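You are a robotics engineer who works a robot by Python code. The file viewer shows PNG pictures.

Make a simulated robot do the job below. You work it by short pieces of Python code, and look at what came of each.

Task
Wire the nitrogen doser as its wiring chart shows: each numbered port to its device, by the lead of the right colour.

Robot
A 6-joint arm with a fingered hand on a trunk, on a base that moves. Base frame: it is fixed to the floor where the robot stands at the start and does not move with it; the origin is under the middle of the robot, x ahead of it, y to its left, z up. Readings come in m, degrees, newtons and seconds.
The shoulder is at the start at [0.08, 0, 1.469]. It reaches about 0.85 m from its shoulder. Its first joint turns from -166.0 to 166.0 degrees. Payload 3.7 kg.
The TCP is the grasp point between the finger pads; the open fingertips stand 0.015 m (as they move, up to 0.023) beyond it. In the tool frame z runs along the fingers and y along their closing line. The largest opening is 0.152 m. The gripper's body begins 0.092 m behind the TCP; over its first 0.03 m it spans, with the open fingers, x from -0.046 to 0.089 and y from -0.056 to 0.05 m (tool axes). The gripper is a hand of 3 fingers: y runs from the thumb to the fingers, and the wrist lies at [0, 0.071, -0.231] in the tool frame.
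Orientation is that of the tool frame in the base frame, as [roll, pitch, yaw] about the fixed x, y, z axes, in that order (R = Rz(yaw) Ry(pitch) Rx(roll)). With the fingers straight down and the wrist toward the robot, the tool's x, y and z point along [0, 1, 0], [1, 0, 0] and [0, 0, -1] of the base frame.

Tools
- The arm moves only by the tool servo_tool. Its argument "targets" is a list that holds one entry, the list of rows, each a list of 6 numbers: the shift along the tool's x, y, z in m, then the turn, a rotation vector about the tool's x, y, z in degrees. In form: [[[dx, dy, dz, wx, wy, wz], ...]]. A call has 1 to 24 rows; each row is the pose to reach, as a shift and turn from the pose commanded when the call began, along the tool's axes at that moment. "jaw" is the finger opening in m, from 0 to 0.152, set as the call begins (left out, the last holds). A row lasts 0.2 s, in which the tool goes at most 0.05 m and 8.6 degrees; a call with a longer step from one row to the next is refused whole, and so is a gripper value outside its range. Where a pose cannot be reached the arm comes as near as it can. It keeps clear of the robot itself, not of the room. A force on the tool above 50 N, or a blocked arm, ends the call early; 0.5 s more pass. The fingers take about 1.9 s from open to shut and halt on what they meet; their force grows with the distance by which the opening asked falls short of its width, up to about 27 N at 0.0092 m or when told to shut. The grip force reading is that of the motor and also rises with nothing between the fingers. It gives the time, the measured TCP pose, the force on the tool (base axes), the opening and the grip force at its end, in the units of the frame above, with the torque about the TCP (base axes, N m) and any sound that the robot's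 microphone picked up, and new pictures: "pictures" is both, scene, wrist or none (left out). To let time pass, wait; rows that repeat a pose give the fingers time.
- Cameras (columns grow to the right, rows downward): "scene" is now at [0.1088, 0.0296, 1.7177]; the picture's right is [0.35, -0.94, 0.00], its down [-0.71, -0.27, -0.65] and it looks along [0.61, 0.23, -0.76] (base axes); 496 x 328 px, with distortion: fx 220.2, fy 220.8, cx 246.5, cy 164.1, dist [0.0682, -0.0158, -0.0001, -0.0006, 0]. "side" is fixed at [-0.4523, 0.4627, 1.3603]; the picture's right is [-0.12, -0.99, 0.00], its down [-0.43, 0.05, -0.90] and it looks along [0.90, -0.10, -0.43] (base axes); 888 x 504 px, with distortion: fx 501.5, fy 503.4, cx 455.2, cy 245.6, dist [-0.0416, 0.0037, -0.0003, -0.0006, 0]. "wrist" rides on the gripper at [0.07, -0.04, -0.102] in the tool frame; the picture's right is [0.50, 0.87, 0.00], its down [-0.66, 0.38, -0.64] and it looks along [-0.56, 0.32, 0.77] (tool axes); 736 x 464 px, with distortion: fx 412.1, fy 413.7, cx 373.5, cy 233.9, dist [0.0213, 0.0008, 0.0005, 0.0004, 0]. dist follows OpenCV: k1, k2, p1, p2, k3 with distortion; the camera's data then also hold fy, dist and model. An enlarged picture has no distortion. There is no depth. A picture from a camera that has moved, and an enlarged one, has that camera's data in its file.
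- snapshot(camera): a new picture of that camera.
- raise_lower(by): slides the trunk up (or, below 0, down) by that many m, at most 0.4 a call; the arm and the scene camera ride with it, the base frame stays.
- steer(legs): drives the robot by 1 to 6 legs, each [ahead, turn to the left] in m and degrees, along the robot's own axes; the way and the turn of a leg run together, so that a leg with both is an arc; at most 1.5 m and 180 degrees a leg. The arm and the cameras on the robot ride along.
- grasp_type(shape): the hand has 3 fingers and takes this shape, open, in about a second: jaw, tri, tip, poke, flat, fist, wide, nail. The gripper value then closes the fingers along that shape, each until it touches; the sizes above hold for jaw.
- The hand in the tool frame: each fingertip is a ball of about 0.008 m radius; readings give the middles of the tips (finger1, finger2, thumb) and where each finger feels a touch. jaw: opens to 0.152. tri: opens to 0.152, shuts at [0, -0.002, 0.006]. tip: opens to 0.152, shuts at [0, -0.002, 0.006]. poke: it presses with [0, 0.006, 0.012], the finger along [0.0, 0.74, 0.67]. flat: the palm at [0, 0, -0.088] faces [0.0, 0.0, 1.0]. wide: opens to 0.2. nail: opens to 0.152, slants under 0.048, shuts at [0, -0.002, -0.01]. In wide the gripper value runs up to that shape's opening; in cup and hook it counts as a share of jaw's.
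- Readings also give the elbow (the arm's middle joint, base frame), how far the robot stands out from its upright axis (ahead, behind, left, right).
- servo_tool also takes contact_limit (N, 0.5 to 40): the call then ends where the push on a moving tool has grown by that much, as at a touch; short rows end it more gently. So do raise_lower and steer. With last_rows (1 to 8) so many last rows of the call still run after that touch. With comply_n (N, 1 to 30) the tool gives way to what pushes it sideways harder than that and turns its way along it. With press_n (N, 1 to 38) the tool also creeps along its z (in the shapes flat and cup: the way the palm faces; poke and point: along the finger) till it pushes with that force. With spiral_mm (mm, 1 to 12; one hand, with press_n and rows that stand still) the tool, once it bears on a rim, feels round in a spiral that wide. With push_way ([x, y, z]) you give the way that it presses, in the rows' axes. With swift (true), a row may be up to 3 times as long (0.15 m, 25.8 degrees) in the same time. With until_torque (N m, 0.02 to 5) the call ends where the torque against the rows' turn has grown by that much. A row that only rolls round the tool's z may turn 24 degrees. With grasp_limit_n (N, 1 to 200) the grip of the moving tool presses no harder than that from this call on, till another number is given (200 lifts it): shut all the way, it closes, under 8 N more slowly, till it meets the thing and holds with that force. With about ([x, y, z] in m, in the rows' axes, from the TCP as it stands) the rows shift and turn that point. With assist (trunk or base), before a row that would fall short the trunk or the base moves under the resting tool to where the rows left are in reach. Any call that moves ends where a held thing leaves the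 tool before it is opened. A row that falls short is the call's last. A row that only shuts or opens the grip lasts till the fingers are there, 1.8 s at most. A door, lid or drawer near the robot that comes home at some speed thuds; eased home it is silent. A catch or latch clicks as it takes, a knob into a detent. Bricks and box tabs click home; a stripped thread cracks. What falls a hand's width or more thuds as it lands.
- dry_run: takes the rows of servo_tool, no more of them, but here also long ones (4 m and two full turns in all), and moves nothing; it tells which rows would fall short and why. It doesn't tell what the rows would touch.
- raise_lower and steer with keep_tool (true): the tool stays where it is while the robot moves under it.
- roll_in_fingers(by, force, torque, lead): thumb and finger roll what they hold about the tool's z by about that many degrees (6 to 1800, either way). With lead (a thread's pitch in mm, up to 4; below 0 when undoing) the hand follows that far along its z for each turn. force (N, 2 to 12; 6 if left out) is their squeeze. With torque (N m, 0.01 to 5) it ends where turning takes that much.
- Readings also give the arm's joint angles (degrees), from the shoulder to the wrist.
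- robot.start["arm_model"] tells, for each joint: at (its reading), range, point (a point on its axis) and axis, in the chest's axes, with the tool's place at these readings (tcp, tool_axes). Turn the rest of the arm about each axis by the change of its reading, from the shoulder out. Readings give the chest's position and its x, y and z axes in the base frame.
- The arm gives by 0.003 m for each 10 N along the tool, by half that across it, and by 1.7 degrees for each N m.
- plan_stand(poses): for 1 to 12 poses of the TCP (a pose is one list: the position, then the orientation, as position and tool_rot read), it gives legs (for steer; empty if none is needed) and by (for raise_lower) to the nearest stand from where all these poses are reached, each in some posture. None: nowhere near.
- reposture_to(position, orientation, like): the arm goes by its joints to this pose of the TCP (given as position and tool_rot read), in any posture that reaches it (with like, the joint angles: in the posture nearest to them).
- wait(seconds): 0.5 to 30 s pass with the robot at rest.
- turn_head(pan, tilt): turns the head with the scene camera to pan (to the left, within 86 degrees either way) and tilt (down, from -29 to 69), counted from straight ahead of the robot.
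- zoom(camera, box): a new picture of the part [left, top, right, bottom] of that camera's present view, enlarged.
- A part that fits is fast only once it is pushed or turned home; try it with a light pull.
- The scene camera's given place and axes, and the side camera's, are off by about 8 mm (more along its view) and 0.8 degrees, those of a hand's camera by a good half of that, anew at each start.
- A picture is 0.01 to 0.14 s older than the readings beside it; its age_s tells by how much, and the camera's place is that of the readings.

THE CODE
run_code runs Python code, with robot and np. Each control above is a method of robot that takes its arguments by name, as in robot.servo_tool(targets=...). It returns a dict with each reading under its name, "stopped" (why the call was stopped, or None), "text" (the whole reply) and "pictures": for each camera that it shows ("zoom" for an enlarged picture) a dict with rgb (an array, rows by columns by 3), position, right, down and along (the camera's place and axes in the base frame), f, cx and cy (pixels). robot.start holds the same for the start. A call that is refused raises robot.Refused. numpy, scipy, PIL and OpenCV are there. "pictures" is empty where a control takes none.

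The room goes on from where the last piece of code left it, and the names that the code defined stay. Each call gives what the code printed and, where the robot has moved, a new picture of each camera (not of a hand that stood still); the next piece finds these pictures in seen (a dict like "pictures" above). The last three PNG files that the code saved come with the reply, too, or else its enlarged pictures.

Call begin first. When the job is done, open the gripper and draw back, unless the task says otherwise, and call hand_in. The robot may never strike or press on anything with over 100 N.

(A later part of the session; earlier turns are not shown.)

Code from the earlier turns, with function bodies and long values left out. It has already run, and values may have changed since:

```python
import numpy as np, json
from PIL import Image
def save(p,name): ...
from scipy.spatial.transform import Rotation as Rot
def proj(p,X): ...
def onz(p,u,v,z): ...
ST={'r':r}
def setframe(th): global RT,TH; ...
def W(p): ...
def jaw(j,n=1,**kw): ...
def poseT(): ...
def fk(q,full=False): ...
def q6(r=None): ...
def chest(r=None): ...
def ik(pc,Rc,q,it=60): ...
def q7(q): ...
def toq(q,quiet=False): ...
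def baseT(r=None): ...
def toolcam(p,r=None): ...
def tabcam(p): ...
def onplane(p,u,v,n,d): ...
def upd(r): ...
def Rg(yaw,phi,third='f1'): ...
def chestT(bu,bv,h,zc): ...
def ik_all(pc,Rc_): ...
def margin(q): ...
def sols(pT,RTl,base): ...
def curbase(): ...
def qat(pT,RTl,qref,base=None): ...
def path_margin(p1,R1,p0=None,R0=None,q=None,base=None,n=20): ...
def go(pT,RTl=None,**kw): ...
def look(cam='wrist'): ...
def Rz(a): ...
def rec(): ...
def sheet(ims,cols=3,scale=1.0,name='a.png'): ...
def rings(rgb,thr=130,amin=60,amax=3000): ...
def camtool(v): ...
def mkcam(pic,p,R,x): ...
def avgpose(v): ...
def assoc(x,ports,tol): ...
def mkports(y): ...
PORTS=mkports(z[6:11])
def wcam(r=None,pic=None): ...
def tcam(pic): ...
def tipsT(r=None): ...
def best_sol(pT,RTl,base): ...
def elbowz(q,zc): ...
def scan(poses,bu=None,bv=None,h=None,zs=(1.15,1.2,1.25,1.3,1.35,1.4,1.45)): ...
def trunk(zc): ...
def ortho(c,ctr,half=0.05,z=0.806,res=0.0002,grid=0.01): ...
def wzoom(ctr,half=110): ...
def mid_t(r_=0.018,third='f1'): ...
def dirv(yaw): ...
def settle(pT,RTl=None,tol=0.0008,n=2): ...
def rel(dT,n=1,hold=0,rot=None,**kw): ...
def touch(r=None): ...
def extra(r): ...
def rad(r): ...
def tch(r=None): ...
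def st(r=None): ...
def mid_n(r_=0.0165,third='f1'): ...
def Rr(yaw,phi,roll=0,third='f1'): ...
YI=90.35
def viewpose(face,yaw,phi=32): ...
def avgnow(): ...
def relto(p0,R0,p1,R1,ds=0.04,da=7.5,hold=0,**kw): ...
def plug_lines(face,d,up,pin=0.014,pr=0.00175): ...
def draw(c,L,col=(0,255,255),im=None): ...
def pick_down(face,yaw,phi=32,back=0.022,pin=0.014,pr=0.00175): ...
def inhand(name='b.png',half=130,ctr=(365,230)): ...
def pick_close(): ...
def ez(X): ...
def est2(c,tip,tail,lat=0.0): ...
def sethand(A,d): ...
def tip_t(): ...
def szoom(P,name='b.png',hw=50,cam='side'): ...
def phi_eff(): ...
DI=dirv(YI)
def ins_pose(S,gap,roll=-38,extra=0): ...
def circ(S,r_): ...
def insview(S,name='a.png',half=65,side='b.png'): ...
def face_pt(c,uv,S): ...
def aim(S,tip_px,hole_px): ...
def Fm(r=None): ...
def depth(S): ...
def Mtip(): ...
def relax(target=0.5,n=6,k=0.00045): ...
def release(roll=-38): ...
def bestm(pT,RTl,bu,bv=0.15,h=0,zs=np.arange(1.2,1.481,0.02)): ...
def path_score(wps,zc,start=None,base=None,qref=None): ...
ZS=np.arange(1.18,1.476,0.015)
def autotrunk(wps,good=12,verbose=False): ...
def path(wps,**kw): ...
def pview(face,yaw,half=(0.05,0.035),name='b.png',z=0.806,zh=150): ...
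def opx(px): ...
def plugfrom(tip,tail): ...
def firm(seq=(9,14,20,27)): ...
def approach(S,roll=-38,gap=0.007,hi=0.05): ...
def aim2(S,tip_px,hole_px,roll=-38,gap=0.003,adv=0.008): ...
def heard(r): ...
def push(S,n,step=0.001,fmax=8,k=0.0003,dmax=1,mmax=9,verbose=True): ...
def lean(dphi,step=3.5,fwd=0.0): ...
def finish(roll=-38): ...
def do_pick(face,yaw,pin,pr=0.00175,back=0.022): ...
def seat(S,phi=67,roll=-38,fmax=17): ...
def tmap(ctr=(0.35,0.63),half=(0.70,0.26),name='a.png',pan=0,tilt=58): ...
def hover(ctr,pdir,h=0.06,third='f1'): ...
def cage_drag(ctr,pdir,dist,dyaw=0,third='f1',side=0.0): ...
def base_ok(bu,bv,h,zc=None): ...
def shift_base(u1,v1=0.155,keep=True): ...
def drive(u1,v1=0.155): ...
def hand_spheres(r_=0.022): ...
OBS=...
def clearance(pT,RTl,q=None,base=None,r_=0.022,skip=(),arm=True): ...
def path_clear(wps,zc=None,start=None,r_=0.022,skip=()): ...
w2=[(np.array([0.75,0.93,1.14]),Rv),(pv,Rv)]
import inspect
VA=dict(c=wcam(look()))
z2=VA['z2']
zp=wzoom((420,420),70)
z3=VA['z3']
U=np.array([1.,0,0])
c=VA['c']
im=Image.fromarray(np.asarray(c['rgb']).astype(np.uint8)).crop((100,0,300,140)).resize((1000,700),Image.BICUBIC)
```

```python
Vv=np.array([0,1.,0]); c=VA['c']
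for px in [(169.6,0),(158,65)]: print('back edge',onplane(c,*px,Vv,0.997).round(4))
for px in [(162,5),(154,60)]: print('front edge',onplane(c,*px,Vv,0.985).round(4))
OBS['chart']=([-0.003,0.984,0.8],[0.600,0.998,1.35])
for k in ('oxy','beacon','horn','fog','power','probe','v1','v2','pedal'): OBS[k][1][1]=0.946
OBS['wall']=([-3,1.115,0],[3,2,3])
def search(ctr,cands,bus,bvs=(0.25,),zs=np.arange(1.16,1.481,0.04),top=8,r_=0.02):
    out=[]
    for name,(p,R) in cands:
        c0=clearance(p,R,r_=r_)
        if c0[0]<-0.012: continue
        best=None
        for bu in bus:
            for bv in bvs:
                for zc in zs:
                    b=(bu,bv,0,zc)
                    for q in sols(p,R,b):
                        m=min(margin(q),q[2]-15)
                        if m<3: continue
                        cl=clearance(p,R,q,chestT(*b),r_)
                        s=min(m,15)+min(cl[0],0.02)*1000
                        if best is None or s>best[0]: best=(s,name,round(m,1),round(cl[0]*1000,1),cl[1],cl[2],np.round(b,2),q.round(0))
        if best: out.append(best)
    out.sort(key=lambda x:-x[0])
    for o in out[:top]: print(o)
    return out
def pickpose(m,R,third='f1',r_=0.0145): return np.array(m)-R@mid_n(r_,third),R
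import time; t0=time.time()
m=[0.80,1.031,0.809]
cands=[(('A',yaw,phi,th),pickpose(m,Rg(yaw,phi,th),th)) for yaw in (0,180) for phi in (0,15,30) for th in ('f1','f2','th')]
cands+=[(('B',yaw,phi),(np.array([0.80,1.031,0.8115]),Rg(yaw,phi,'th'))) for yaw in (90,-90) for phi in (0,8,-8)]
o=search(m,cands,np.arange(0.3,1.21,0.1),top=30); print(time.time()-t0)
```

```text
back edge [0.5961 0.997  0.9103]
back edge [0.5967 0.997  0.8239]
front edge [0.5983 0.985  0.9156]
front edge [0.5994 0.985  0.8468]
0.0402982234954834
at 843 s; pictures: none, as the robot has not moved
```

```python
for name,(p,R) in cands:
    cl=clearance(p,R,r_=0.02); wr=p+R@np.array([0,0.071,-0.231])
    print(name,round(cl[0]*1000),cl[1],cl[2],'wrist',wr.round(3),[len(sols(p,R,(0.8,0.25,0,z))) for z in (1.0,1.1,1.2,1.3)])
pts=fk(q6(),True)[2]; print([np.round(x,3) for x in pts]); print(np.linalg.norm(pts[2]-pts[1]),np.linalg.norm(pts[4]-pts[2])); print(ZS)
```

```text
('A', 0, 0, 'f1') -19 wall 27 wrist [0.843 0.97  1.03 ] [0, 0, 0, 0]
('A', 0, 0, 'f2') -39 wall 26 wrist [0.843 1.092 1.03 ] [0, 0, 0, 0]
('A', 0, 0, 'th') -19 power 27 wrist [0.736 1.031 1.03 ] [0, 0, 0, 0]
('A', 0, 15, 'f1') -19 wall 27 wrist [0.784 0.97  1.034] [0, 0, 0, 0]
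('A', 0, 15, 'f2') -39 wall 26 wrist [0.784 1.092 1.034] [0, 0, 0, 0]
('A', 0, 15, 'th') -18 fog 27 wrist [0.681 1.031 1.006] [0, 0, 0, 0]
('A', 0, 30, 'f1') -19 wall 27 wrist [0.727 0.97  1.022] [0, 0, 0, 0]
('A', 0, 30, 'f2') -39 wall 26 wrist [0.727 1.092 1.022] [0, 0, 0, 0]
('A', 0, 30, 'th') -17 fog 27 wrist [0.634 1.031 0.969] [0, 0, 0, 0]
('A', 180, 0, 'f1') -39 wall 26 wrist [0.757 1.092 1.03 ] [0, 0, 0, 0]
('A', 180, 0, 'f2') 7 horntop 26 wrist [0.757 0.97  1.03 ] [0, 0, 0, 0]
('A', 180, 0, 'th') -20 wall 27 wrist [0.864 1.031 1.03 ] [0, 0, 0, 0]
('A', 180, 15, 'f1') -39 wall 26 wrist [0.816 1.092 1.034] [0, 0, 0, 0]
('A', 180, 15, 'f2') 21 wall 20 wrist [0.816 0.97  1.034] [0, 0, 0, 0]
('A', 180, 15, 'th') -20 wall 27 wrist [0.919 1.031 1.006] [0, 0, 0, 0]
('A', 180, 30, 'f1') -39 wall 26 wrist [0.873 1.092 1.022] [0, 0, 0, 0]
('A', 180, 30, 'f2') 21 wall 20 wrist [0.873 0.97  1.022] [0, 0, 0, 0]
('A', 180, 30, 'th') -20 wall 27 wrist [0.966 1.031 0.969] [0, 0, 0, 0]
('B', 90, 0) 13 wall 20 wrist [0.8   0.96  1.042] [0, 0, 0, 0]
('B', 90, 8) 14 fogtop 25 wrist [0.8   0.929 1.03 ] [2, 2, 0, 0]
('B', 90, -8) 0 wall 27 wrist [0.8   0.993 1.05 ] [0, 0, 0, 0]
('B', -90, 0) -49 wall 26 wrist [0.8   1.102 1.042] [0, 0, 0, 0]
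('B', -90, 8) -62 wall 26 wrist [0.8   1.133 1.03 ] [0, 0, 0, 0]
('B', -90, -8) -16 wall 26 wrist [0.8   1.069 1.05 ] [0, 0, 0, 0]
[array([0.08 , 0.   , 0.098]), array([0.08, 0.  , 0.  ]), array([ 0.385, -0.075, -0.138]), array([ 0.467, -0.095, -0.172]), array([ 0.639, -0.137, -0.17 ]), array([ 0.669, -0.09 , -0.128])]
0.3431053773988394 0.26406573996098265
[1.18  1.195 1.21  1.225 1.24  1.255 1.27  1.285 1.3   1.315 1.33  1.345 1.36  1.375 1.39  1.405 1.42  1.435 1.45  1.465]
at 843 s; pictures: none, as the robot has not moved
```

```python
z_=robot.zoom(camera='side',box=[420,200,760,500])['pictures']['zoom']; save(z_,'a.png'); VA['s1']=tabcam(z_)
z_=robot.zoom(camera='side',box=[60,330,360,503])['pictures']['zoom']; save(z_,'b.png'); VA['s2']=tabcam(z_)
z_=robot.zoom(camera='scene',box=[290,130,420,327])['pictures']['zoom']; save(z_,'c.png'); VA['s3']=tabcam(z_)
print(ST['r']['text'])
print(robot.plan_stand(poses=[list(map(float,np.r_[W(np.array([0.8,1.031,0.8115])),Rot.from_matrix(RT@Rg(90,8,'th')).as_euler('xyz',degrees=True)]))])['text'])
```

```text
t: 842.8
position: [1.2215, 0.4037, 1.1427]
tool_rot: [-88.6, -22.6, 3.3]
contact_force: [0.1, -1.1, -0.1]
mean force: [-0.35, 0.13, 0.4]
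moment: [0.02, -0.02, -0.02]
gripper_width: 0.0259
gripper_force: 0.1
shape: nail
fingertips: [[0.0184, 0.0106, -0.0098], [-0.018, 0.0108, -0.0105], [0.0002, -0.0217, -0.0096]]
joint angles: [13.8, 60.4, 0.0, 30.2, 128.9, -75.6, 50.4]
elbow: [1.0647, 0.0076, 1.105]
joints allow a turn about the tool's z of: [60.0, -10.0]
trunk travel left (down, up): [-0.601, 0.239]
robot x, y, heading: [0.7709, -0.2568, 53.6]
stands out: [0.825, 0.268, 0.304, 0.304]
chest position: [0.7734, -0.2569, 1.2434]
chest axes: [[0.5927, 0.8054, 0.0], [-0.8054, 0.5927, 0.0], [0.0, 0.0, 1.0]]
head pan, tilt: [0.1, 57.9]
legs: [[0.0, 26.6], [0.1677, 0.0], [0.0, -26.6]]
by: -0.1
at 843 s; pictures: scene, wrist, side, a.png, b.png, c.png
```

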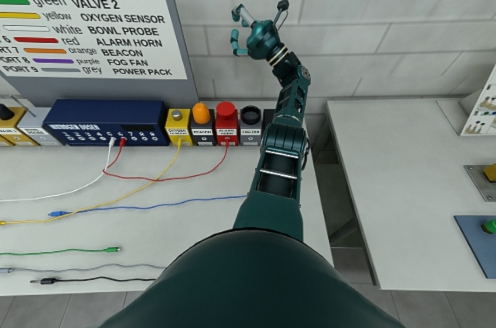

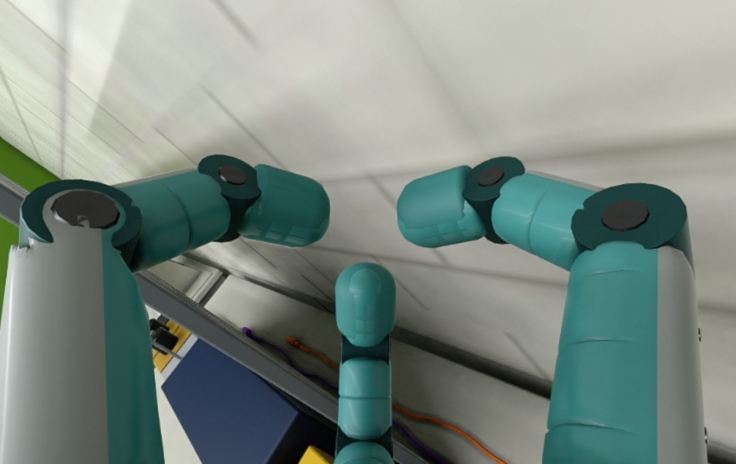

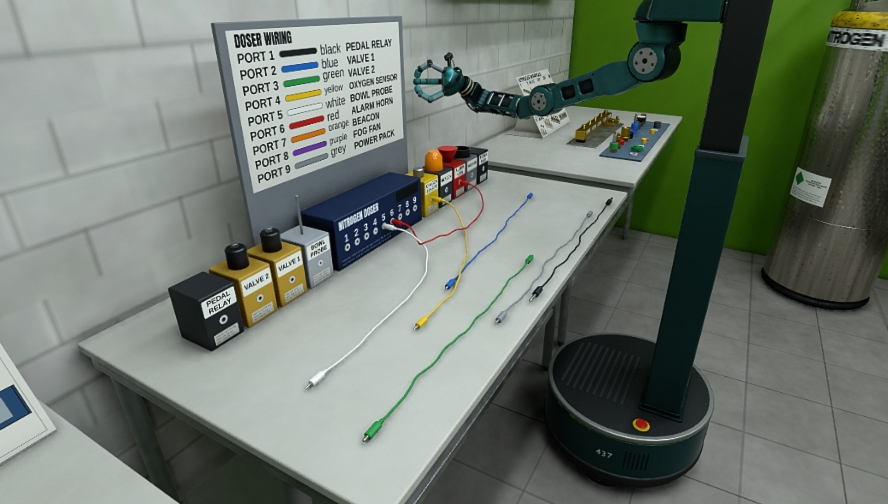

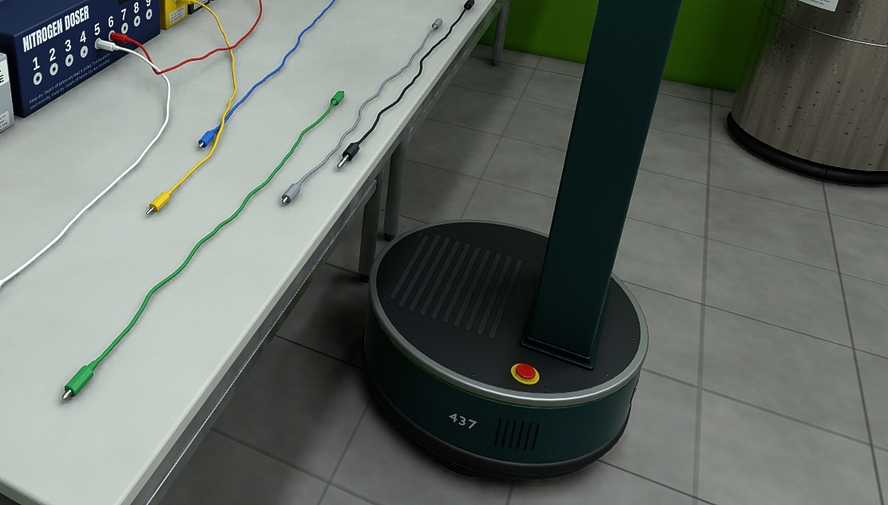

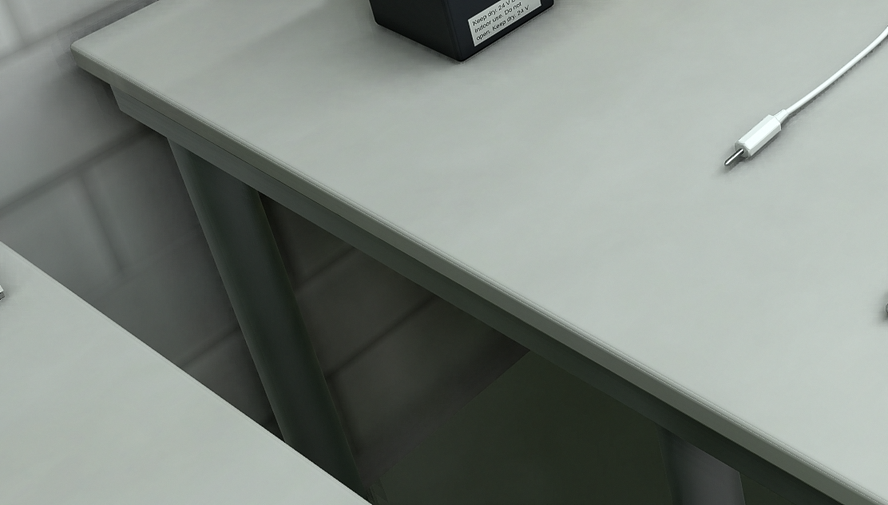

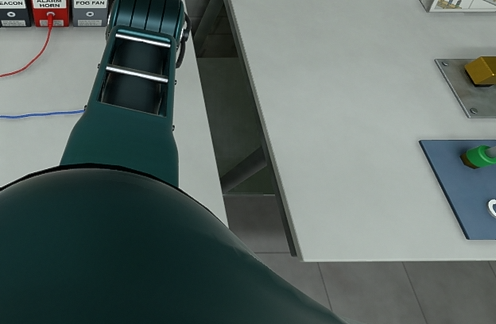

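```python
s1=VA['s1']; print('leg foot',onz(s1,366,281,0).round(3),'other',onz(s1,390,240,0).round(3))
for z in (0.3,0.33,0.36):
    P=np.array([onz(s1,*p,z)[:2] for p in [(369,280),(400,236),(480,220),(640,310),(648,345),(600,398),(520,405),(430,368),(378,315)]])
    A=np.c_[2*P,np.ones(len(P))]; s=np.linalg.lstsq(A,(P**2).sum(1),rcond=None)[0]; print(z,s[:2].round(3),np.sqrt(s[2]+s[0]**2+s[1]**2).round(3))
s3=VA['s3']
for z in (0.1,0.15,0.2,0.25): print(z,onz(s3,250,195,z).round(3),onz(s3,265,155,z).round(3))
s2=VA['s2']
for z in (0.1,0.15,0.2,0.25): print(z,onz(s2,530,350,z).round(3),onz(s2,375,490,z).round(3))
print('left front leg',onplane(s2,700,470,np.array([1.,0,0]),-0.27).round(3),'back leg',onplane(s2,240,250,np.array([1.,0,0]),-0.27).round(3))
im=np.asarray(s1['rgb']).astype(float)[100:505,100:520]; Image.fromarray(np.clip(255*(im/255)**0.5,0,255).astype(np.uint8)).resize((1050,1012),Image.BICUBIC).save('a.png')
```

```text
leg foot [0.986 0.593 0.   ] other [1.179 0.596 0.   ]
0.3 [0.706 0.24 ] 0.253
0.33 [0.668 0.237] 0.246
0.36 [0.63  0.233] 0.239
0.1 [1.368 0.646 0.1  ] [1.458 0.79  0.1  ]
0.15 [1.347 0.636 0.15 ] [1.434 0.774 0.15 ]
0.2 [1.325 0.625 0.2  ] [1.409 0.759 0.2  ]
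0.25 [1.304 0.615 0.25 ] [1.384 0.743 0.25 ]
0.1 [-0.001  1.26   0.1  ] [-0.195  1.249  0.1  ]
0.15 [-0.026  1.214  0.15 ] [-0.213  1.204  0.15 ]
0.2 [-0.052  1.168  0.2  ] [-0.23   1.158  0.2  ]
0.25 [-0.077  1.122  0.25 ] [-0.248  1.113  0.25 ]
left front leg [-0.27   0.625  0.613] back leg [-0.27   1.143  0.537]
at 843 s; pictures: a.png
```

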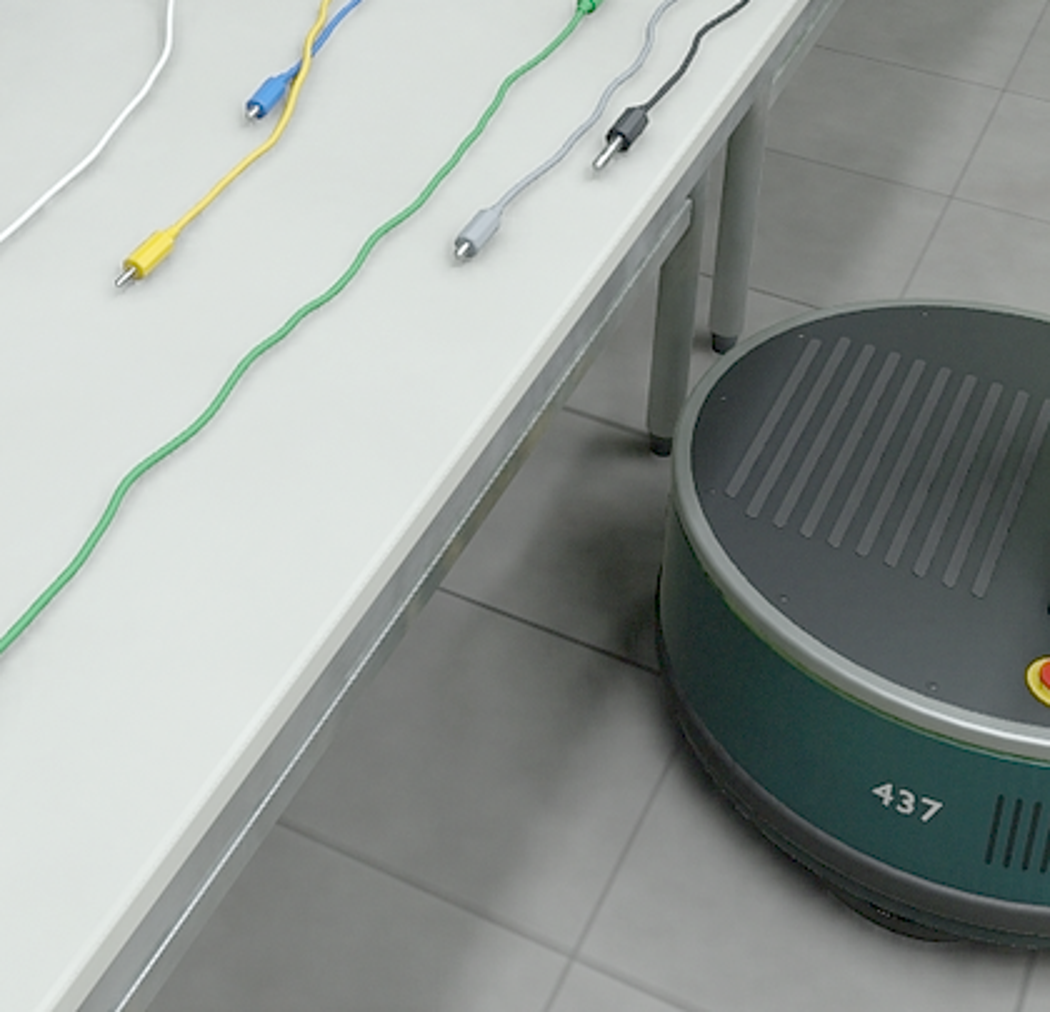

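```python
r=go(*w2[0],quiet=True,ds=0.02,da=5)
w=[([0.76,0.84,1.10],Rr(90,60,20))]; print(path_score(w,1.24),path_clear(w))
r=go(*w[0],quiet=True,ds=0.02,da=5)
trunk(1.40)
r=upd(robot.steer(legs=[[-0.095,0]])); print(baseT())
w=[([0.76,0.62,1.0],Rg(100,32))]; print(path_score(w,1.40),path_clear(w)); path(w)
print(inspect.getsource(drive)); print(baseT(),poseT()[0],curbase()[0])
for bu in (0.3,0.35,0.4,0.45,0.5):
    print(bu,[round(bestm(p,R,bu)[0],1) for p,R in [([0.03,0.571,0.81],Rg(180,32)),viewpose([0.021,0.571],180),ins_pose(PORTS[3],0.0),(ins_pose(PORTS[3],-0.01)[0],Rr(YI,68,-38))]])
```

```text
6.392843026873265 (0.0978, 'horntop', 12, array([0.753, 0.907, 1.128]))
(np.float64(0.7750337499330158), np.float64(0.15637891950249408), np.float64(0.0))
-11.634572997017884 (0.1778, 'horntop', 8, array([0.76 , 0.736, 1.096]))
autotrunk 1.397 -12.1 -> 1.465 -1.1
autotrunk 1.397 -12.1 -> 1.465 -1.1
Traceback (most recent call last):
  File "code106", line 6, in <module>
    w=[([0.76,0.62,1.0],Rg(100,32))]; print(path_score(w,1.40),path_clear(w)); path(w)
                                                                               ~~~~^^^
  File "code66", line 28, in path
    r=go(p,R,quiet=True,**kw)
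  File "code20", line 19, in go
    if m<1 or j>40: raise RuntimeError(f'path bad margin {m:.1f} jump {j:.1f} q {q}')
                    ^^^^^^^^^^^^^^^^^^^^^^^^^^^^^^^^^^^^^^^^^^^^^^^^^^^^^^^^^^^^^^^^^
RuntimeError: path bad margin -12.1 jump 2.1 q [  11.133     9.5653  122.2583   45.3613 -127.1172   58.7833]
at 853 s; pictures: scene, wrist, side
```

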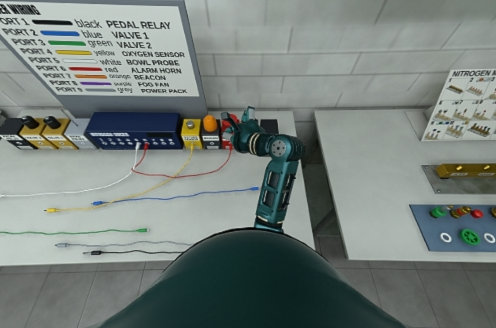

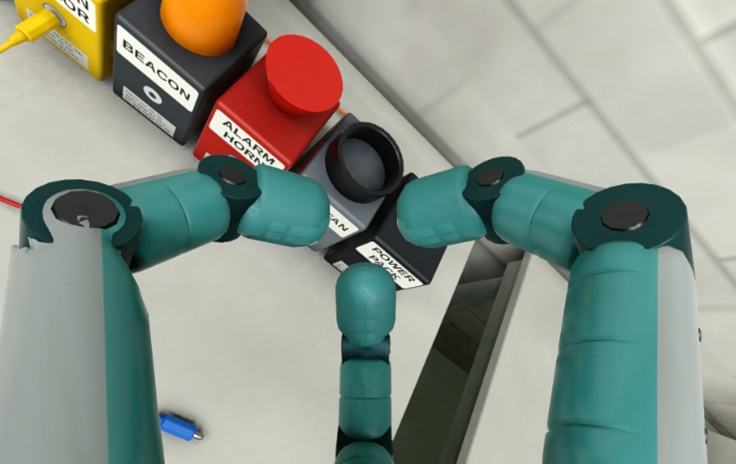

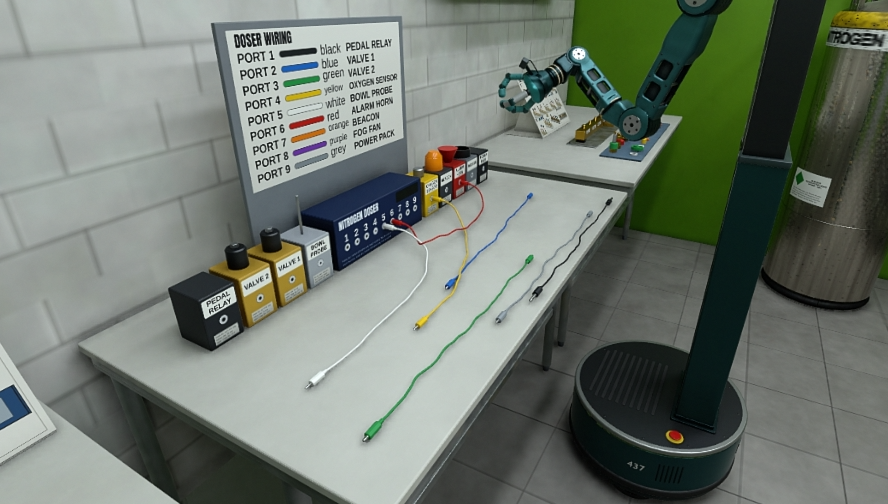

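```python
print(baseT(),poseT()[0],curbase()[0])
for bu in (0.3,0.35,0.4,0.45,0.5):
    print(bu,[round(bestm(p,R,bu)[0],1) for p,R in [([0.03,0.571,0.81],Rg(180,32)),viewpose([0.021,0.571],180),ins_pose(PORTS[3],0.0),(ins_pose(PORTS[3],-0.01)[0],Rr(YI,68,-38))]])
drive(0.40)
```

```text
(np.float64(0.7750337499330158), np.float64(0.15637891950249408), np.float64(0.0)) [0.7599 0.7436 1.1021] [0.7762 0.1563 1.3969]
0.3 [16.1, 11.3, np.float64(47.0), np.float64(44.8)]
0.35 [np.float64(13.9), 17.9, np.float64(45.4), np.float64(45.8)]
0.4 [13.9, 14.4, np.float64(43.3), np.float64(42.4)]
0.45 [np.float64(12.3), 13.3, np.float64(40.9), np.float64(39.7)]
0.5 [np.float64(9.1), np.float64(13.3), np.float64(37.5), np.float64(37.8)]
t=863.2 T=[0.3811 0.7451 1.1002] F=[-0.3  0.   0. ] w=0.0259 gf=0.1 J=[15.5, 14.1, 0.0, 116.3, 58.9, -94.0, 57.5] [0.408 0.16  1.1  ]
at 863 s; pictures: scene, wrist, side
```

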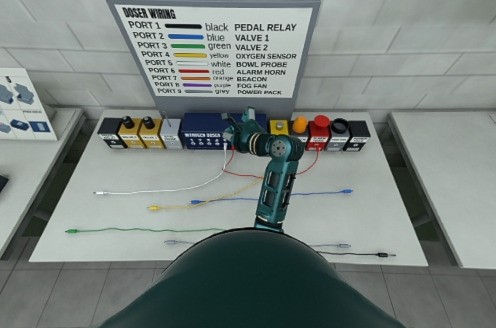

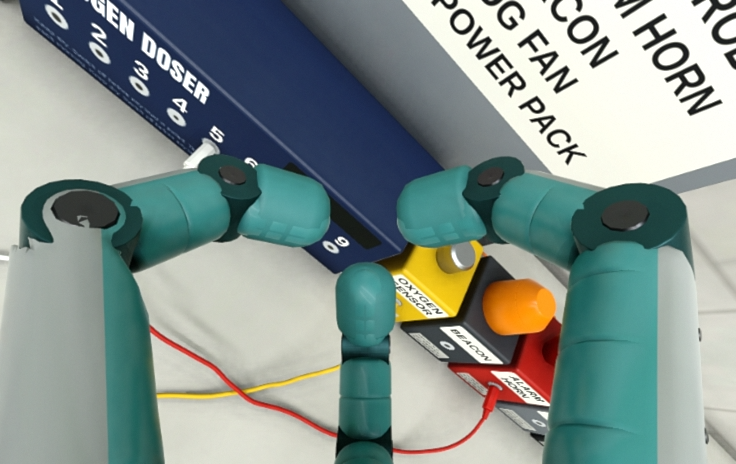

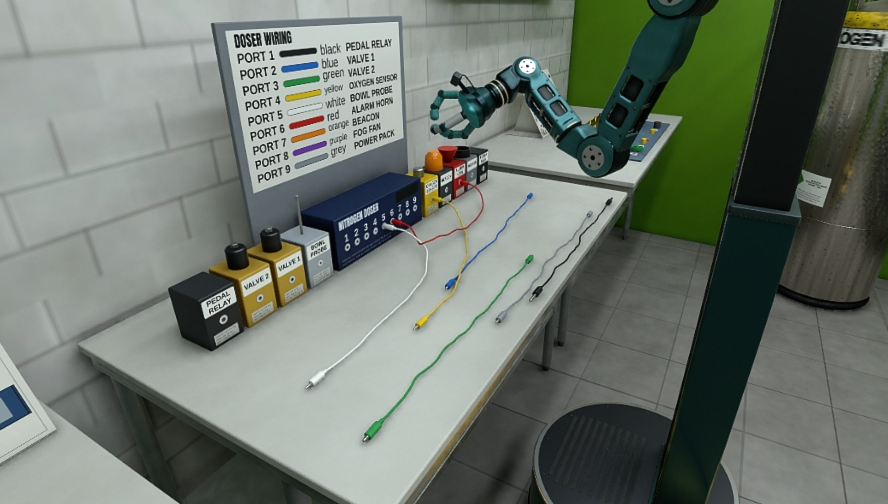

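```python
face=np.array([0.021,0.571,0]); yaw=180
vp=viewpose(face,yaw)
path([([0.2,0.70,0.98],Rg(130,35)),(vp[0]+[0,0,0.04],vp[1]),vp])
jaw(0.028,grasp_limit_n=5); pview(face,yaw); print(q6(),curbase()[0])
```

```text
[-38.3  34.7  35.8  27.3 -93.1  -4.5] [0.4094 0.1568 1.4647]
at 870 s; pictures: scene, wrist, side, b.png
```

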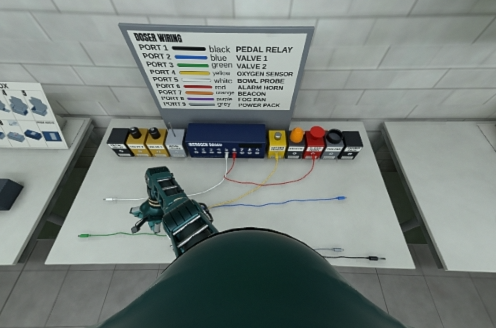

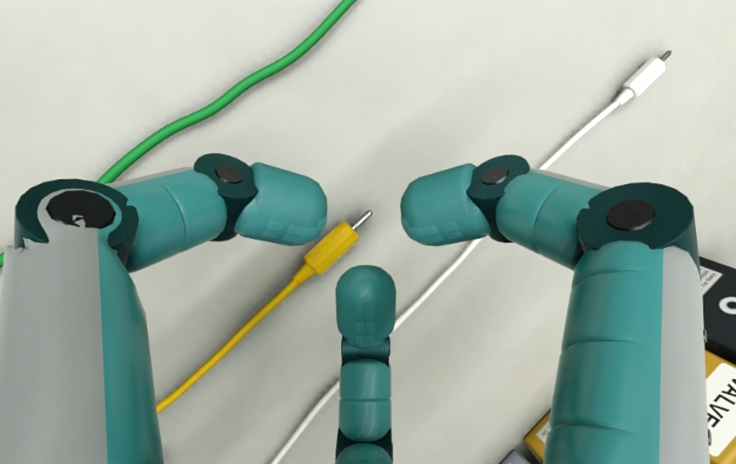

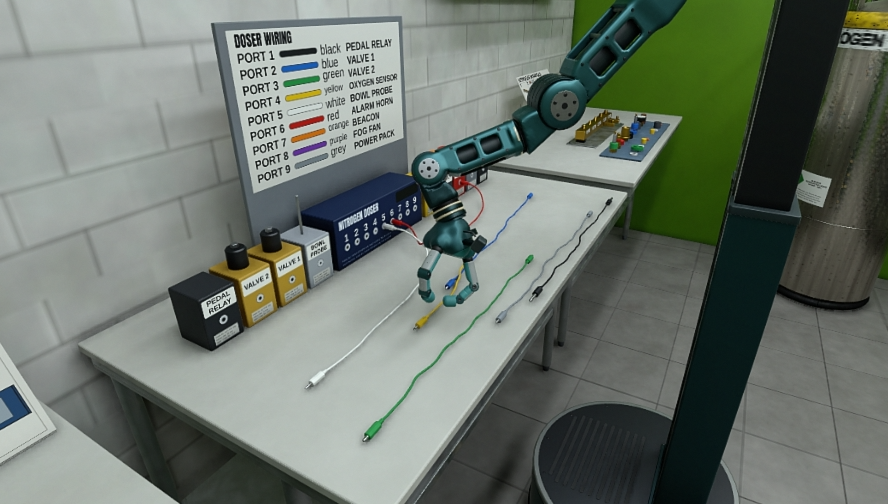

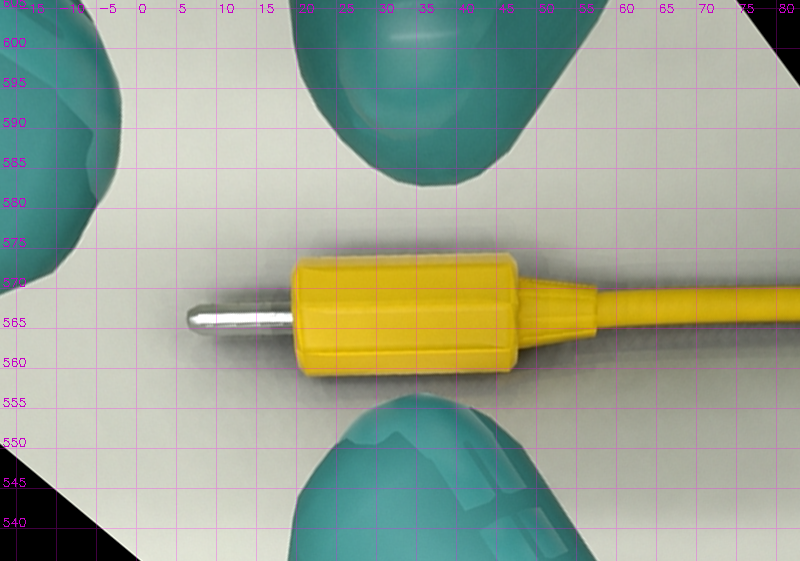

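```python
face,yaw,pin=plugfrom((186,320),(597,310))
do_pick(face,yaw,0.0133)
rel([0,0,0.04],n=3)
c=inhand('c.png')
```

```text
face [0.0196 0.5663 0.    ] yaw -178.60621709733707 pin 0.013390204562737443
autotrunk 1.465 -999 -> 1.36 0.2
p=[ 27.5 537.2 855. ] F=[-0.1 -0.3  0.1] w=0.0276 gf=0.0 rad=[[21.9, 23.4, 21.7], [-10.1, -9.9, -10.0]] tipsz=[875.2 857.  858.1] touch=None  ['out of reach, approached as far as the arm can: row 2 (row 2: the arm is stretched; short by 0.0 m and 0.0 degrees)']
planned face [0.0196 0.5663] centred face [0.0176 0.5364] tips z [0.8752 0.857  0.8581]
p=[ 27.8 535.4 855.6] F=[-0.1 -0.3  0.1] w=0.0151 gf=0.0 rad=[[15.1, 15.4, 16.1], [-9.0, -8.9, -9.6]] tipsz=[871.3 859.  859.2] touch=None  ['out of reach, approached as far as the arm can: row 1 (row 1: the arm is stretched; short by 0.003 m and 0.0 degrees)']
p=[ 27.8 537.  871.9] F=[-1.   0.4 -0.8] w=0.0001 gf=5.1 rad=[[7.3, 8.5, 7.8], [-9.4, -9.1, -10.4]] tipsz=[883.7 877.1 878.8] touch=None  []
Traceback (most recent call last):
  File "code109", line 2, in <module>
    do_pick(face,yaw,0.0133)
    ~~~~~~~^^^^^^^^^^^^^^^^^
  File "code74", line 9, in do_pick
    if not t or t[1] is None or t[2] is None: raise RuntimeError('no hold')
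                                              ^^^^^^^^^^^^^^^^^^^^^^^^^^^^^
RuntimeError: no hold
at 875 s; pictures: scene, wrist, side, a.png, b.png
```

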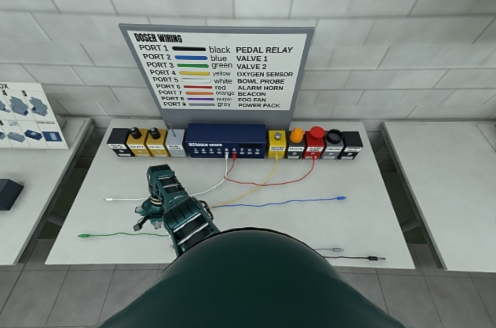

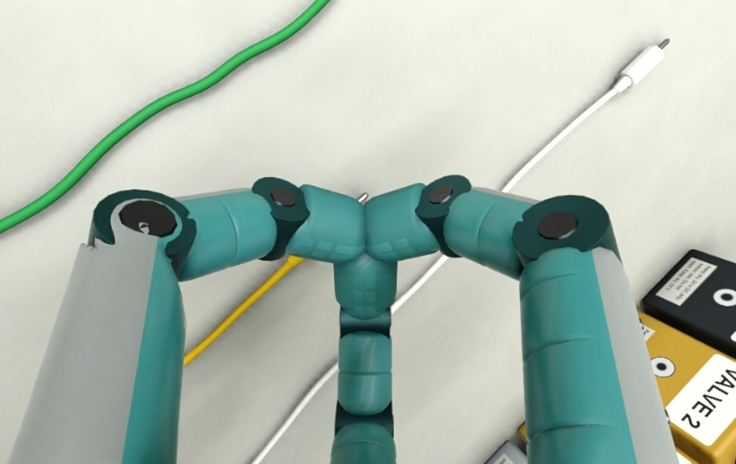

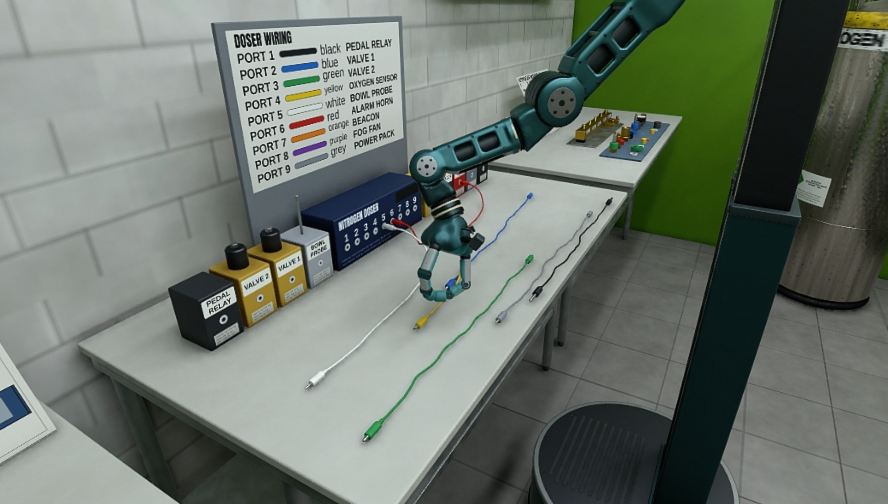

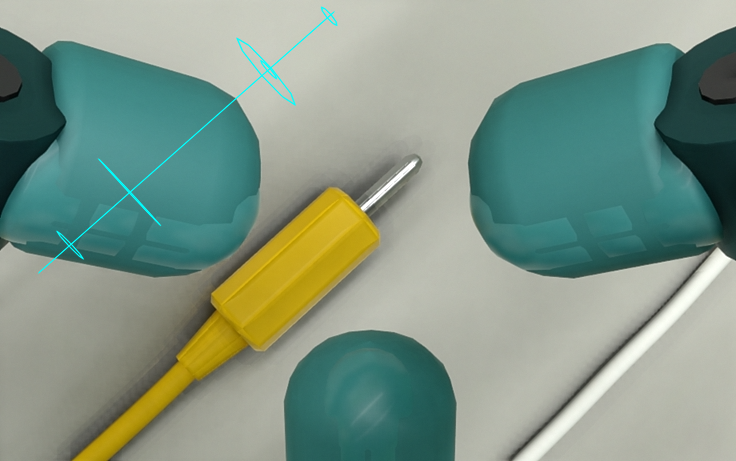

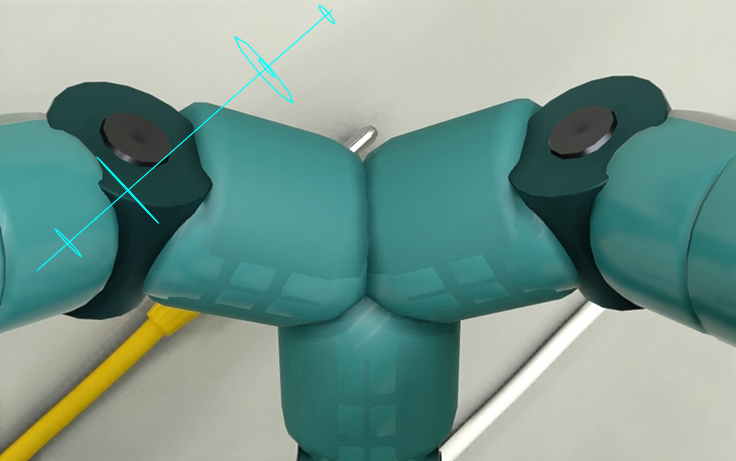

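```python
jaw(0.028,n=3)
d=[]
for q3 in range(2,50,4):
    q=q6().copy(); q[2]=q3; pts=fk(q,True)[2]; d.append((q3,round(np.linalg.norm(pts[4]-pts[1]),4)))
print(d)
ZG=np.arange(1.06,1.471,0.02)
def qscore(q,zc,q3min=16):
    return min(margin(q),(elbowz(q,zc)-0.90)*400,q[2]-q3min)
def plan(wps,good=10,q3min=16,base=None,start=None,qref=None,z0=None):
    c,Rc=curbase() if base is None else base; z0=c[2] if z0 is None else z0; p0,R0=poseT() if start is None else start
    pts=[(p0,R0,-1)]
    for k,(p1,R1) in enumerate(wps):
        p1=np.array(p1,float); w=Rot.from_matrix(R0.T@R1).as_rotvec(); n=int(max(2,np.linalg.norm(p1-p0)/0.015,np.degrees(np.linalg.norm(w))/5))
        for i,s in enumerate(np.linspace(0,1,n+1)[1:]): pts.append((p0+(p1-p0)*s,R0@Rot.from_rotvec(w*s).as_matrix(),k if i==n-1 else -1))
        p0,R0=p1,R1
    zs=np.sort(np.r_[ZG[np.abs(ZG-z0)>0.009],z0]); i0=int(np.argmin(np.abs(zs-z0)))
    Sc=np.full((len(pts),len(zs)),-99.); qr=q6() if qref is None else qref
    for i,(p,R,_) in enumerate(pts):
        qs=[qat(p,R,qr,(np.array([c[0],c[1],z]),Rc)) for z in zs]
        for j,q in enumerate(qs):
            if q is not None and np.abs(q-qr).max()<70: Sc[i,j]=qscore(q,zs[j],q3min)
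        j=int(Sc[i].argmax())
        if Sc[i,j]>-99: qr=qs[j]
    Sc[0,i0]=max(Sc[0,i0],2)
    pen=np.where(Sc<1.5,1e4,np.maximum(0,good-Sc)**2*0.05); pen[-1]*=6
    cost=np.full(len(zs),np.inf); cost[i0]=0; back=[]
    for i in range(len(pts)):
        # change of height while the tool rests at point i, then step on
        M=np.full((len(zs),len(zs)),np.inf)
        for a in range(len(zs)):
            if not np.isfinite(cost[a]): continue
            for b in range(len(zs)):
                lo,hi=min(a,b),max(a,b)
                if a==b: M[a,b]=cost[a]
                elif Sc[i,lo:hi+1].min()>=1.0: M[a,b]=cost[a]+4+abs(zs[a]-zs[b])*5
        back.append(M.argmin(0)); cost=M.min(0)+(pen[i+1] if i+1<len(pts) else 0)
    j=int(cost.argmin()); seq=[j]
    for bk in back[::-1]: j=bk[j]; seq.append(j)
    seq=seq[::-1]  # seq[i]: height on arriving at point i
    worst=min(Sc[i,seq[i]] for i in range(len(pts)))
    steps=[]
    for i,(p,R,k) in enumerate(pts):
        ch=seq[i+1]!=seq[i]
        if (k>=0 or ch) and i>0: steps.append(('go',p,R))
        if ch: steps.append(('z',zs[seq[i+1]]))
    return worst,steps,Sc[-1,seq[-1]]
def path(wps,then=(),**kw):
    """go through wps; 'then' are poses that must be reachable afterwards at the same trunk height"""
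    worst,steps,last=plan(wps)
    if worst<1.5: raise RuntimeError(f'no path {worst:.1f}')
    r=None
    for s in steps:
        if s[0]=='z': trunk(s[1])
        else:
            r=go(s[1],s[2],quiet=True,**kw)
            if r['stopped']: raise RuntimeError(r['stopped'])
    return r
def ready(wps,good=6):
    """set the trunk so that the short path wps is well in reach; raise if it is not"""
    z0=curbase()[0][2]
    def sc(z):
        c,Rc=curbase(); b=(np.array([c[0],c[1],z]),Rc); q=qat(*poseT(),q6(),b)
        if q is None: return -99
        m=qscore(q,z,12)+3
        for p,R in wps:
            q=qat(p,R,q,b)
            if q is None: return -99
            m=min(m,qscore(q,z,12))
        return m
    s0=sc(z0)
    if s0>=good: return False
    zz=np.arange(1.06,1.471,0.01); s=[sc(z) for z in zz]; i=int(np.argmax(s))
    if s[i]<1.5: raise RuntimeError(f'not in reach {s[i]:.1f}')
    if s[i]>s0+1 and abs(zz[i]-z0)>0.008: trunk(zz[i]); return True
    return False
def do_pick(face,yaw,pin,pr=0.00175,back=0.022):
    R=Rg(yaw,32); m=np.array([face[0],face[1],0.824])-back*dirv(yaw); tcp=m-R@mid_n(0.0145)
    p,R0=poseT()
    path([(tcp+[0,0,0.022],R)])
    ready([(tcp+[0,0,0.015],R),(tcp-[0,0,0.02],R)]); look()
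    pick_down(face,yaw,pin=pin,pr=pr,back=back)
    if tipsT()[1:,2].max()>0.8125: raise RuntimeError('fingers are not down on the table')
    pick_close()
    t=ST['r'].get('touch')
    if not t or t[1] is None or t[2] is None: raise RuntimeError('no hold')
    firm()
t0=time.time(); R=Rg(yaw,32); w_=plan([(np.array([0.035,0.566,0.83]),R),(np.array([0.035,0.566,0.805]),R)]); print(w_[0],w_[2],[s if s[0]=='z' else s[1].round(3) for s in w_[1]],time.time()-t0)
```

```text
[(2, np.float64(0.6042)), (6, np.float64(0.6059)), (10, np.float64(0.6069)), (14, np.float64(0.6072)), (18, np.float64(0.6067)), (22, np.float64(0.6055)), (26, np.float64(0.6036)), (30, np.float64(0.601)), (34, np.float64(0.5976)), (38, np.float64(0.5936)), (42, np.float64(0.5888)), (46, np.float64(0.5833))]
11.292665492758886 11.292665492758886 [('z', np.float64(1.4200000000000004)), array([0.033, 0.556, 0.844]), ('z', np.float64(1.3800000000000003)), array([0.035, 0.566, 0.83 ]), array([0.035, 0.566, 0.805])] 0.08097147941589355
at 877 s; pictures: scene, wrist, side
```

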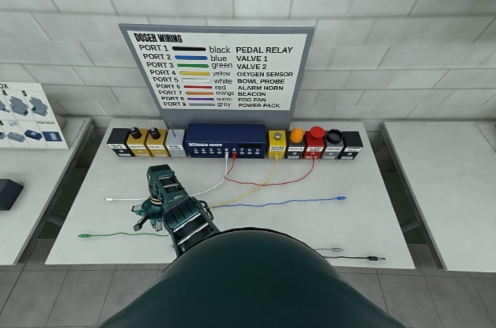

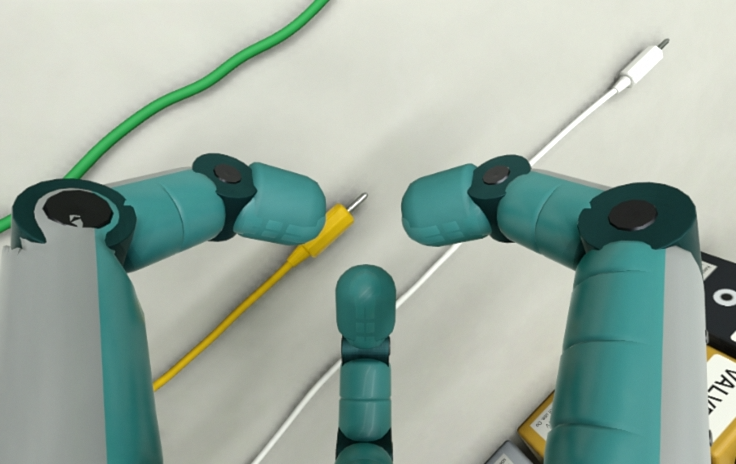

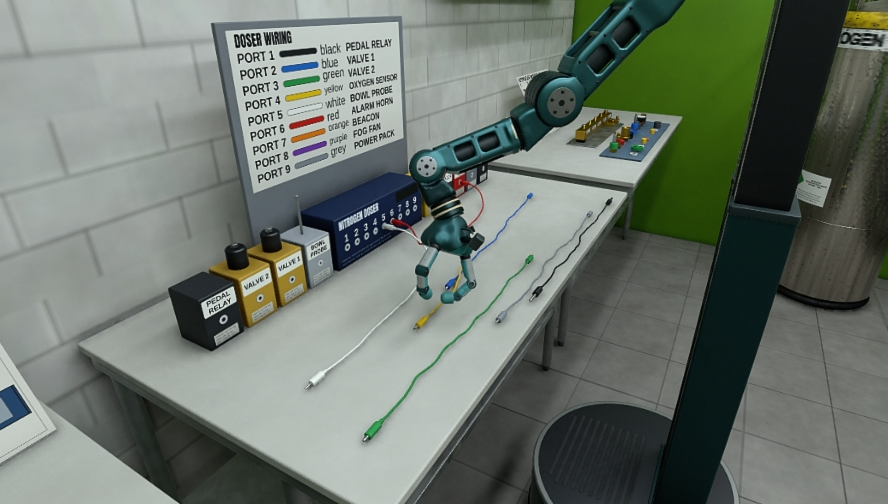

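```python
do_pick(face,yaw,0.0133)
rel([0,0,0.03],n=3)
c=inhand('c.png')
```

```text
p=[ 30.6 566.7 806.9] F=[ 0.2 -0.6  3.2] w=0.028 gf=0.1 rad=[[22.5, 21.7, 21.6], [-10.3, -10.1, -10.0]] tipsz=[827.5 809.7 810. ] touch=[None, [56.8, 606.4, 799.1], [58.3, 528.2, 799.3]]  []
planned face [0.0196 0.5663] centred face [0.0201 0.5672] tips z [0.8275 0.8097 0.81  ]
p=[ 29.9 568.7 805.7] F=[0.7 0.3 4.7] w=0.0128 gf=4.9 rad=[[12.4, 14.0, 14.6], [-11.6, -10.1, -10.9]] tipsz=[822.1 811.1 811. ] touch=[[26.4, 567.2, 812.6], [40.1, 573.9, 805.0], [40.6, 562.7, 807.9]]  []
p=[ 31.4 569.1 820.6] F=[-0.2  0.2 -0.6] w=0.0126 gf=3.8 rad=[[13.7, 14.0, 14.6], [-10.1, -10.1, -10.9]] tipsz=[836.4 825.9 826. ] touch=[[25.7, 565.6, 825.8], [41.1, 575.2, 821.1], [42.4, 563.0, 823.0]]  []
p=[ 30.3 568.  821.4] F=[ 0.1  0.1 -0.1] w=0.0103 gf=19.1 rad=[[10.0, 14.0, 13.9], [-10.7, -10.1, -9.7]] tipsz=[835.8 826.7 825.9] touch=[[28.8, 565.9, 826.9], [38.6, 574.2, 821.1], [40.1, 561.5, 823.8]]  []
at 894 s; pictures: scene, wrist, side, a.png, b.png, c.png
```

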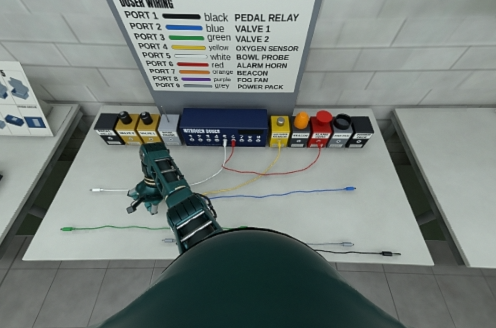

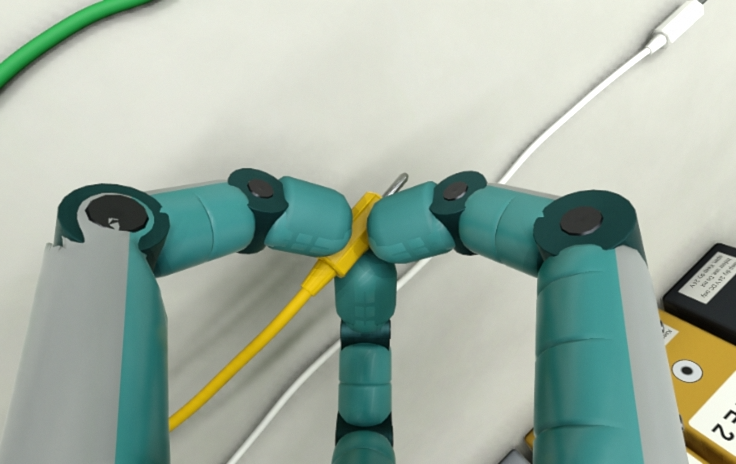

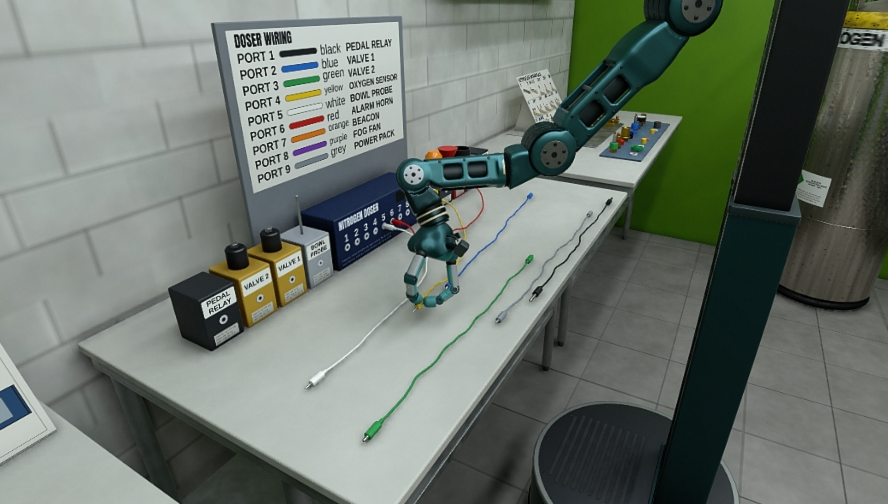

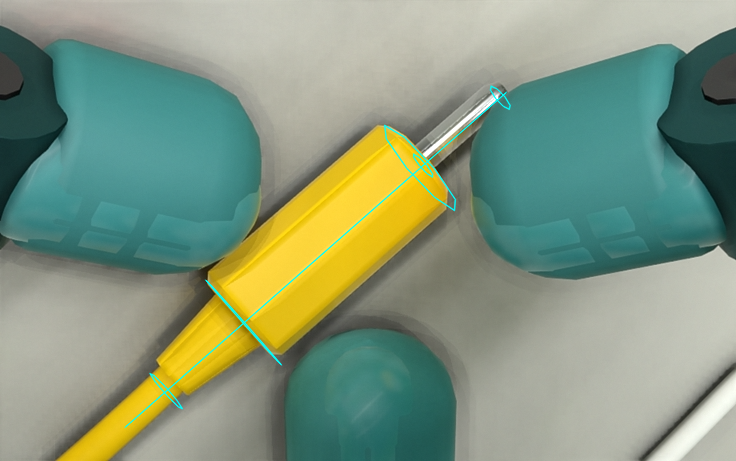

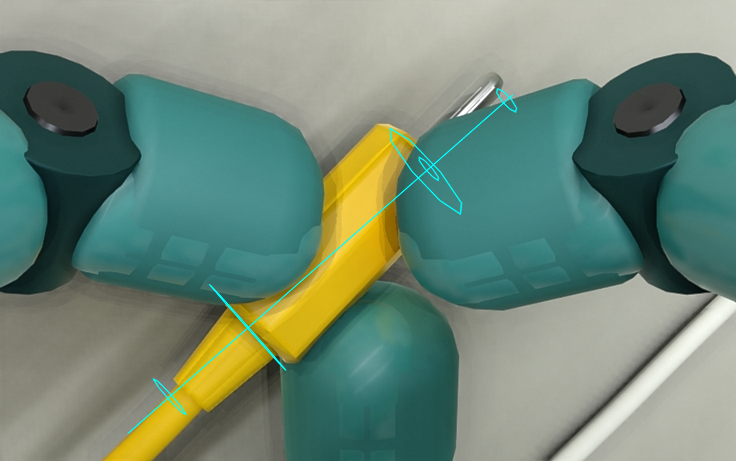

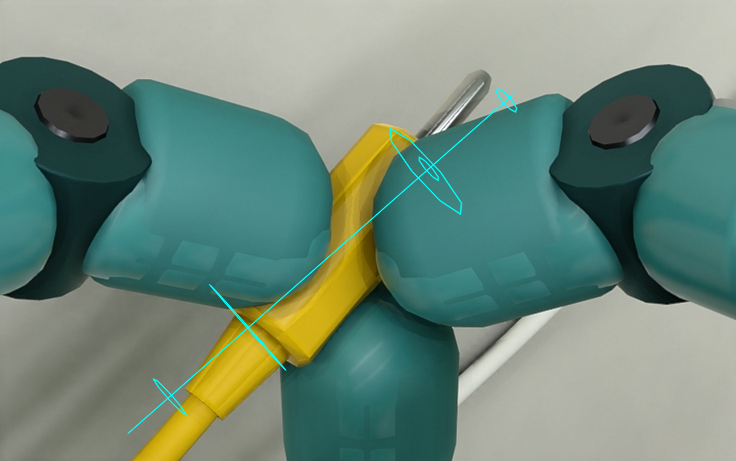

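```python
A,d=est2(c,(486,72),(203,405)); sethand(A,d)
def approach(S,roll=-38,gap=0.007,hi=0.03):
    p1,R=ins_pose(S,0.035,roll); p2,_=ins_pose(S,gap,roll)
    w=[(p1+[0,-0.01,hi],R),(p1+[0,0,0.012],R),(p2,R)]
    path(w[:1],ds=0.02,da=5)
    ready(w+[(p2+0.02*DI,Rr(YI,68,roll))],good=20)
    r=go(*w[1],ds=0.005,quiet=True,contact_limit=4)
    if r['stopped']: raise RuntimeError('touch')
    r=go(*w[2],ds=0.005,quiet=True,contact_limit=3); st()
    insview(S,side=None)
S=PORTS[3].copy()
path([([0.08,0.58,0.93],Rg(165,35)),([0.22,0.70,0.95],Rr(110,48,-20))],ds=0.02,da=5)
approach(S)
```

```text
tip [17.4734 -0.     19.5463] tail [-18.9507   0.     -18.6392] len 52.77169369786275 phi 46.35238762343112
p=[264.  820.9 849.6] F=[ 0.7 -0.5  0.2] w=0.0095 gf=18.6 rad=[[10.0, 14.5, 13.0], [-10.7, -11.1, -10.8]] tipsz=[861.  859.4 844.8] touch=[[259.9, 820.6, 852.6], [269.4, 811.1, 852.9], [257.4, 812.0, 846.2]]  []
tip-socket mm [ 1.3 -7.5 -0.3]
at 911 s; pictures: scene, wrist, side, a.png
```

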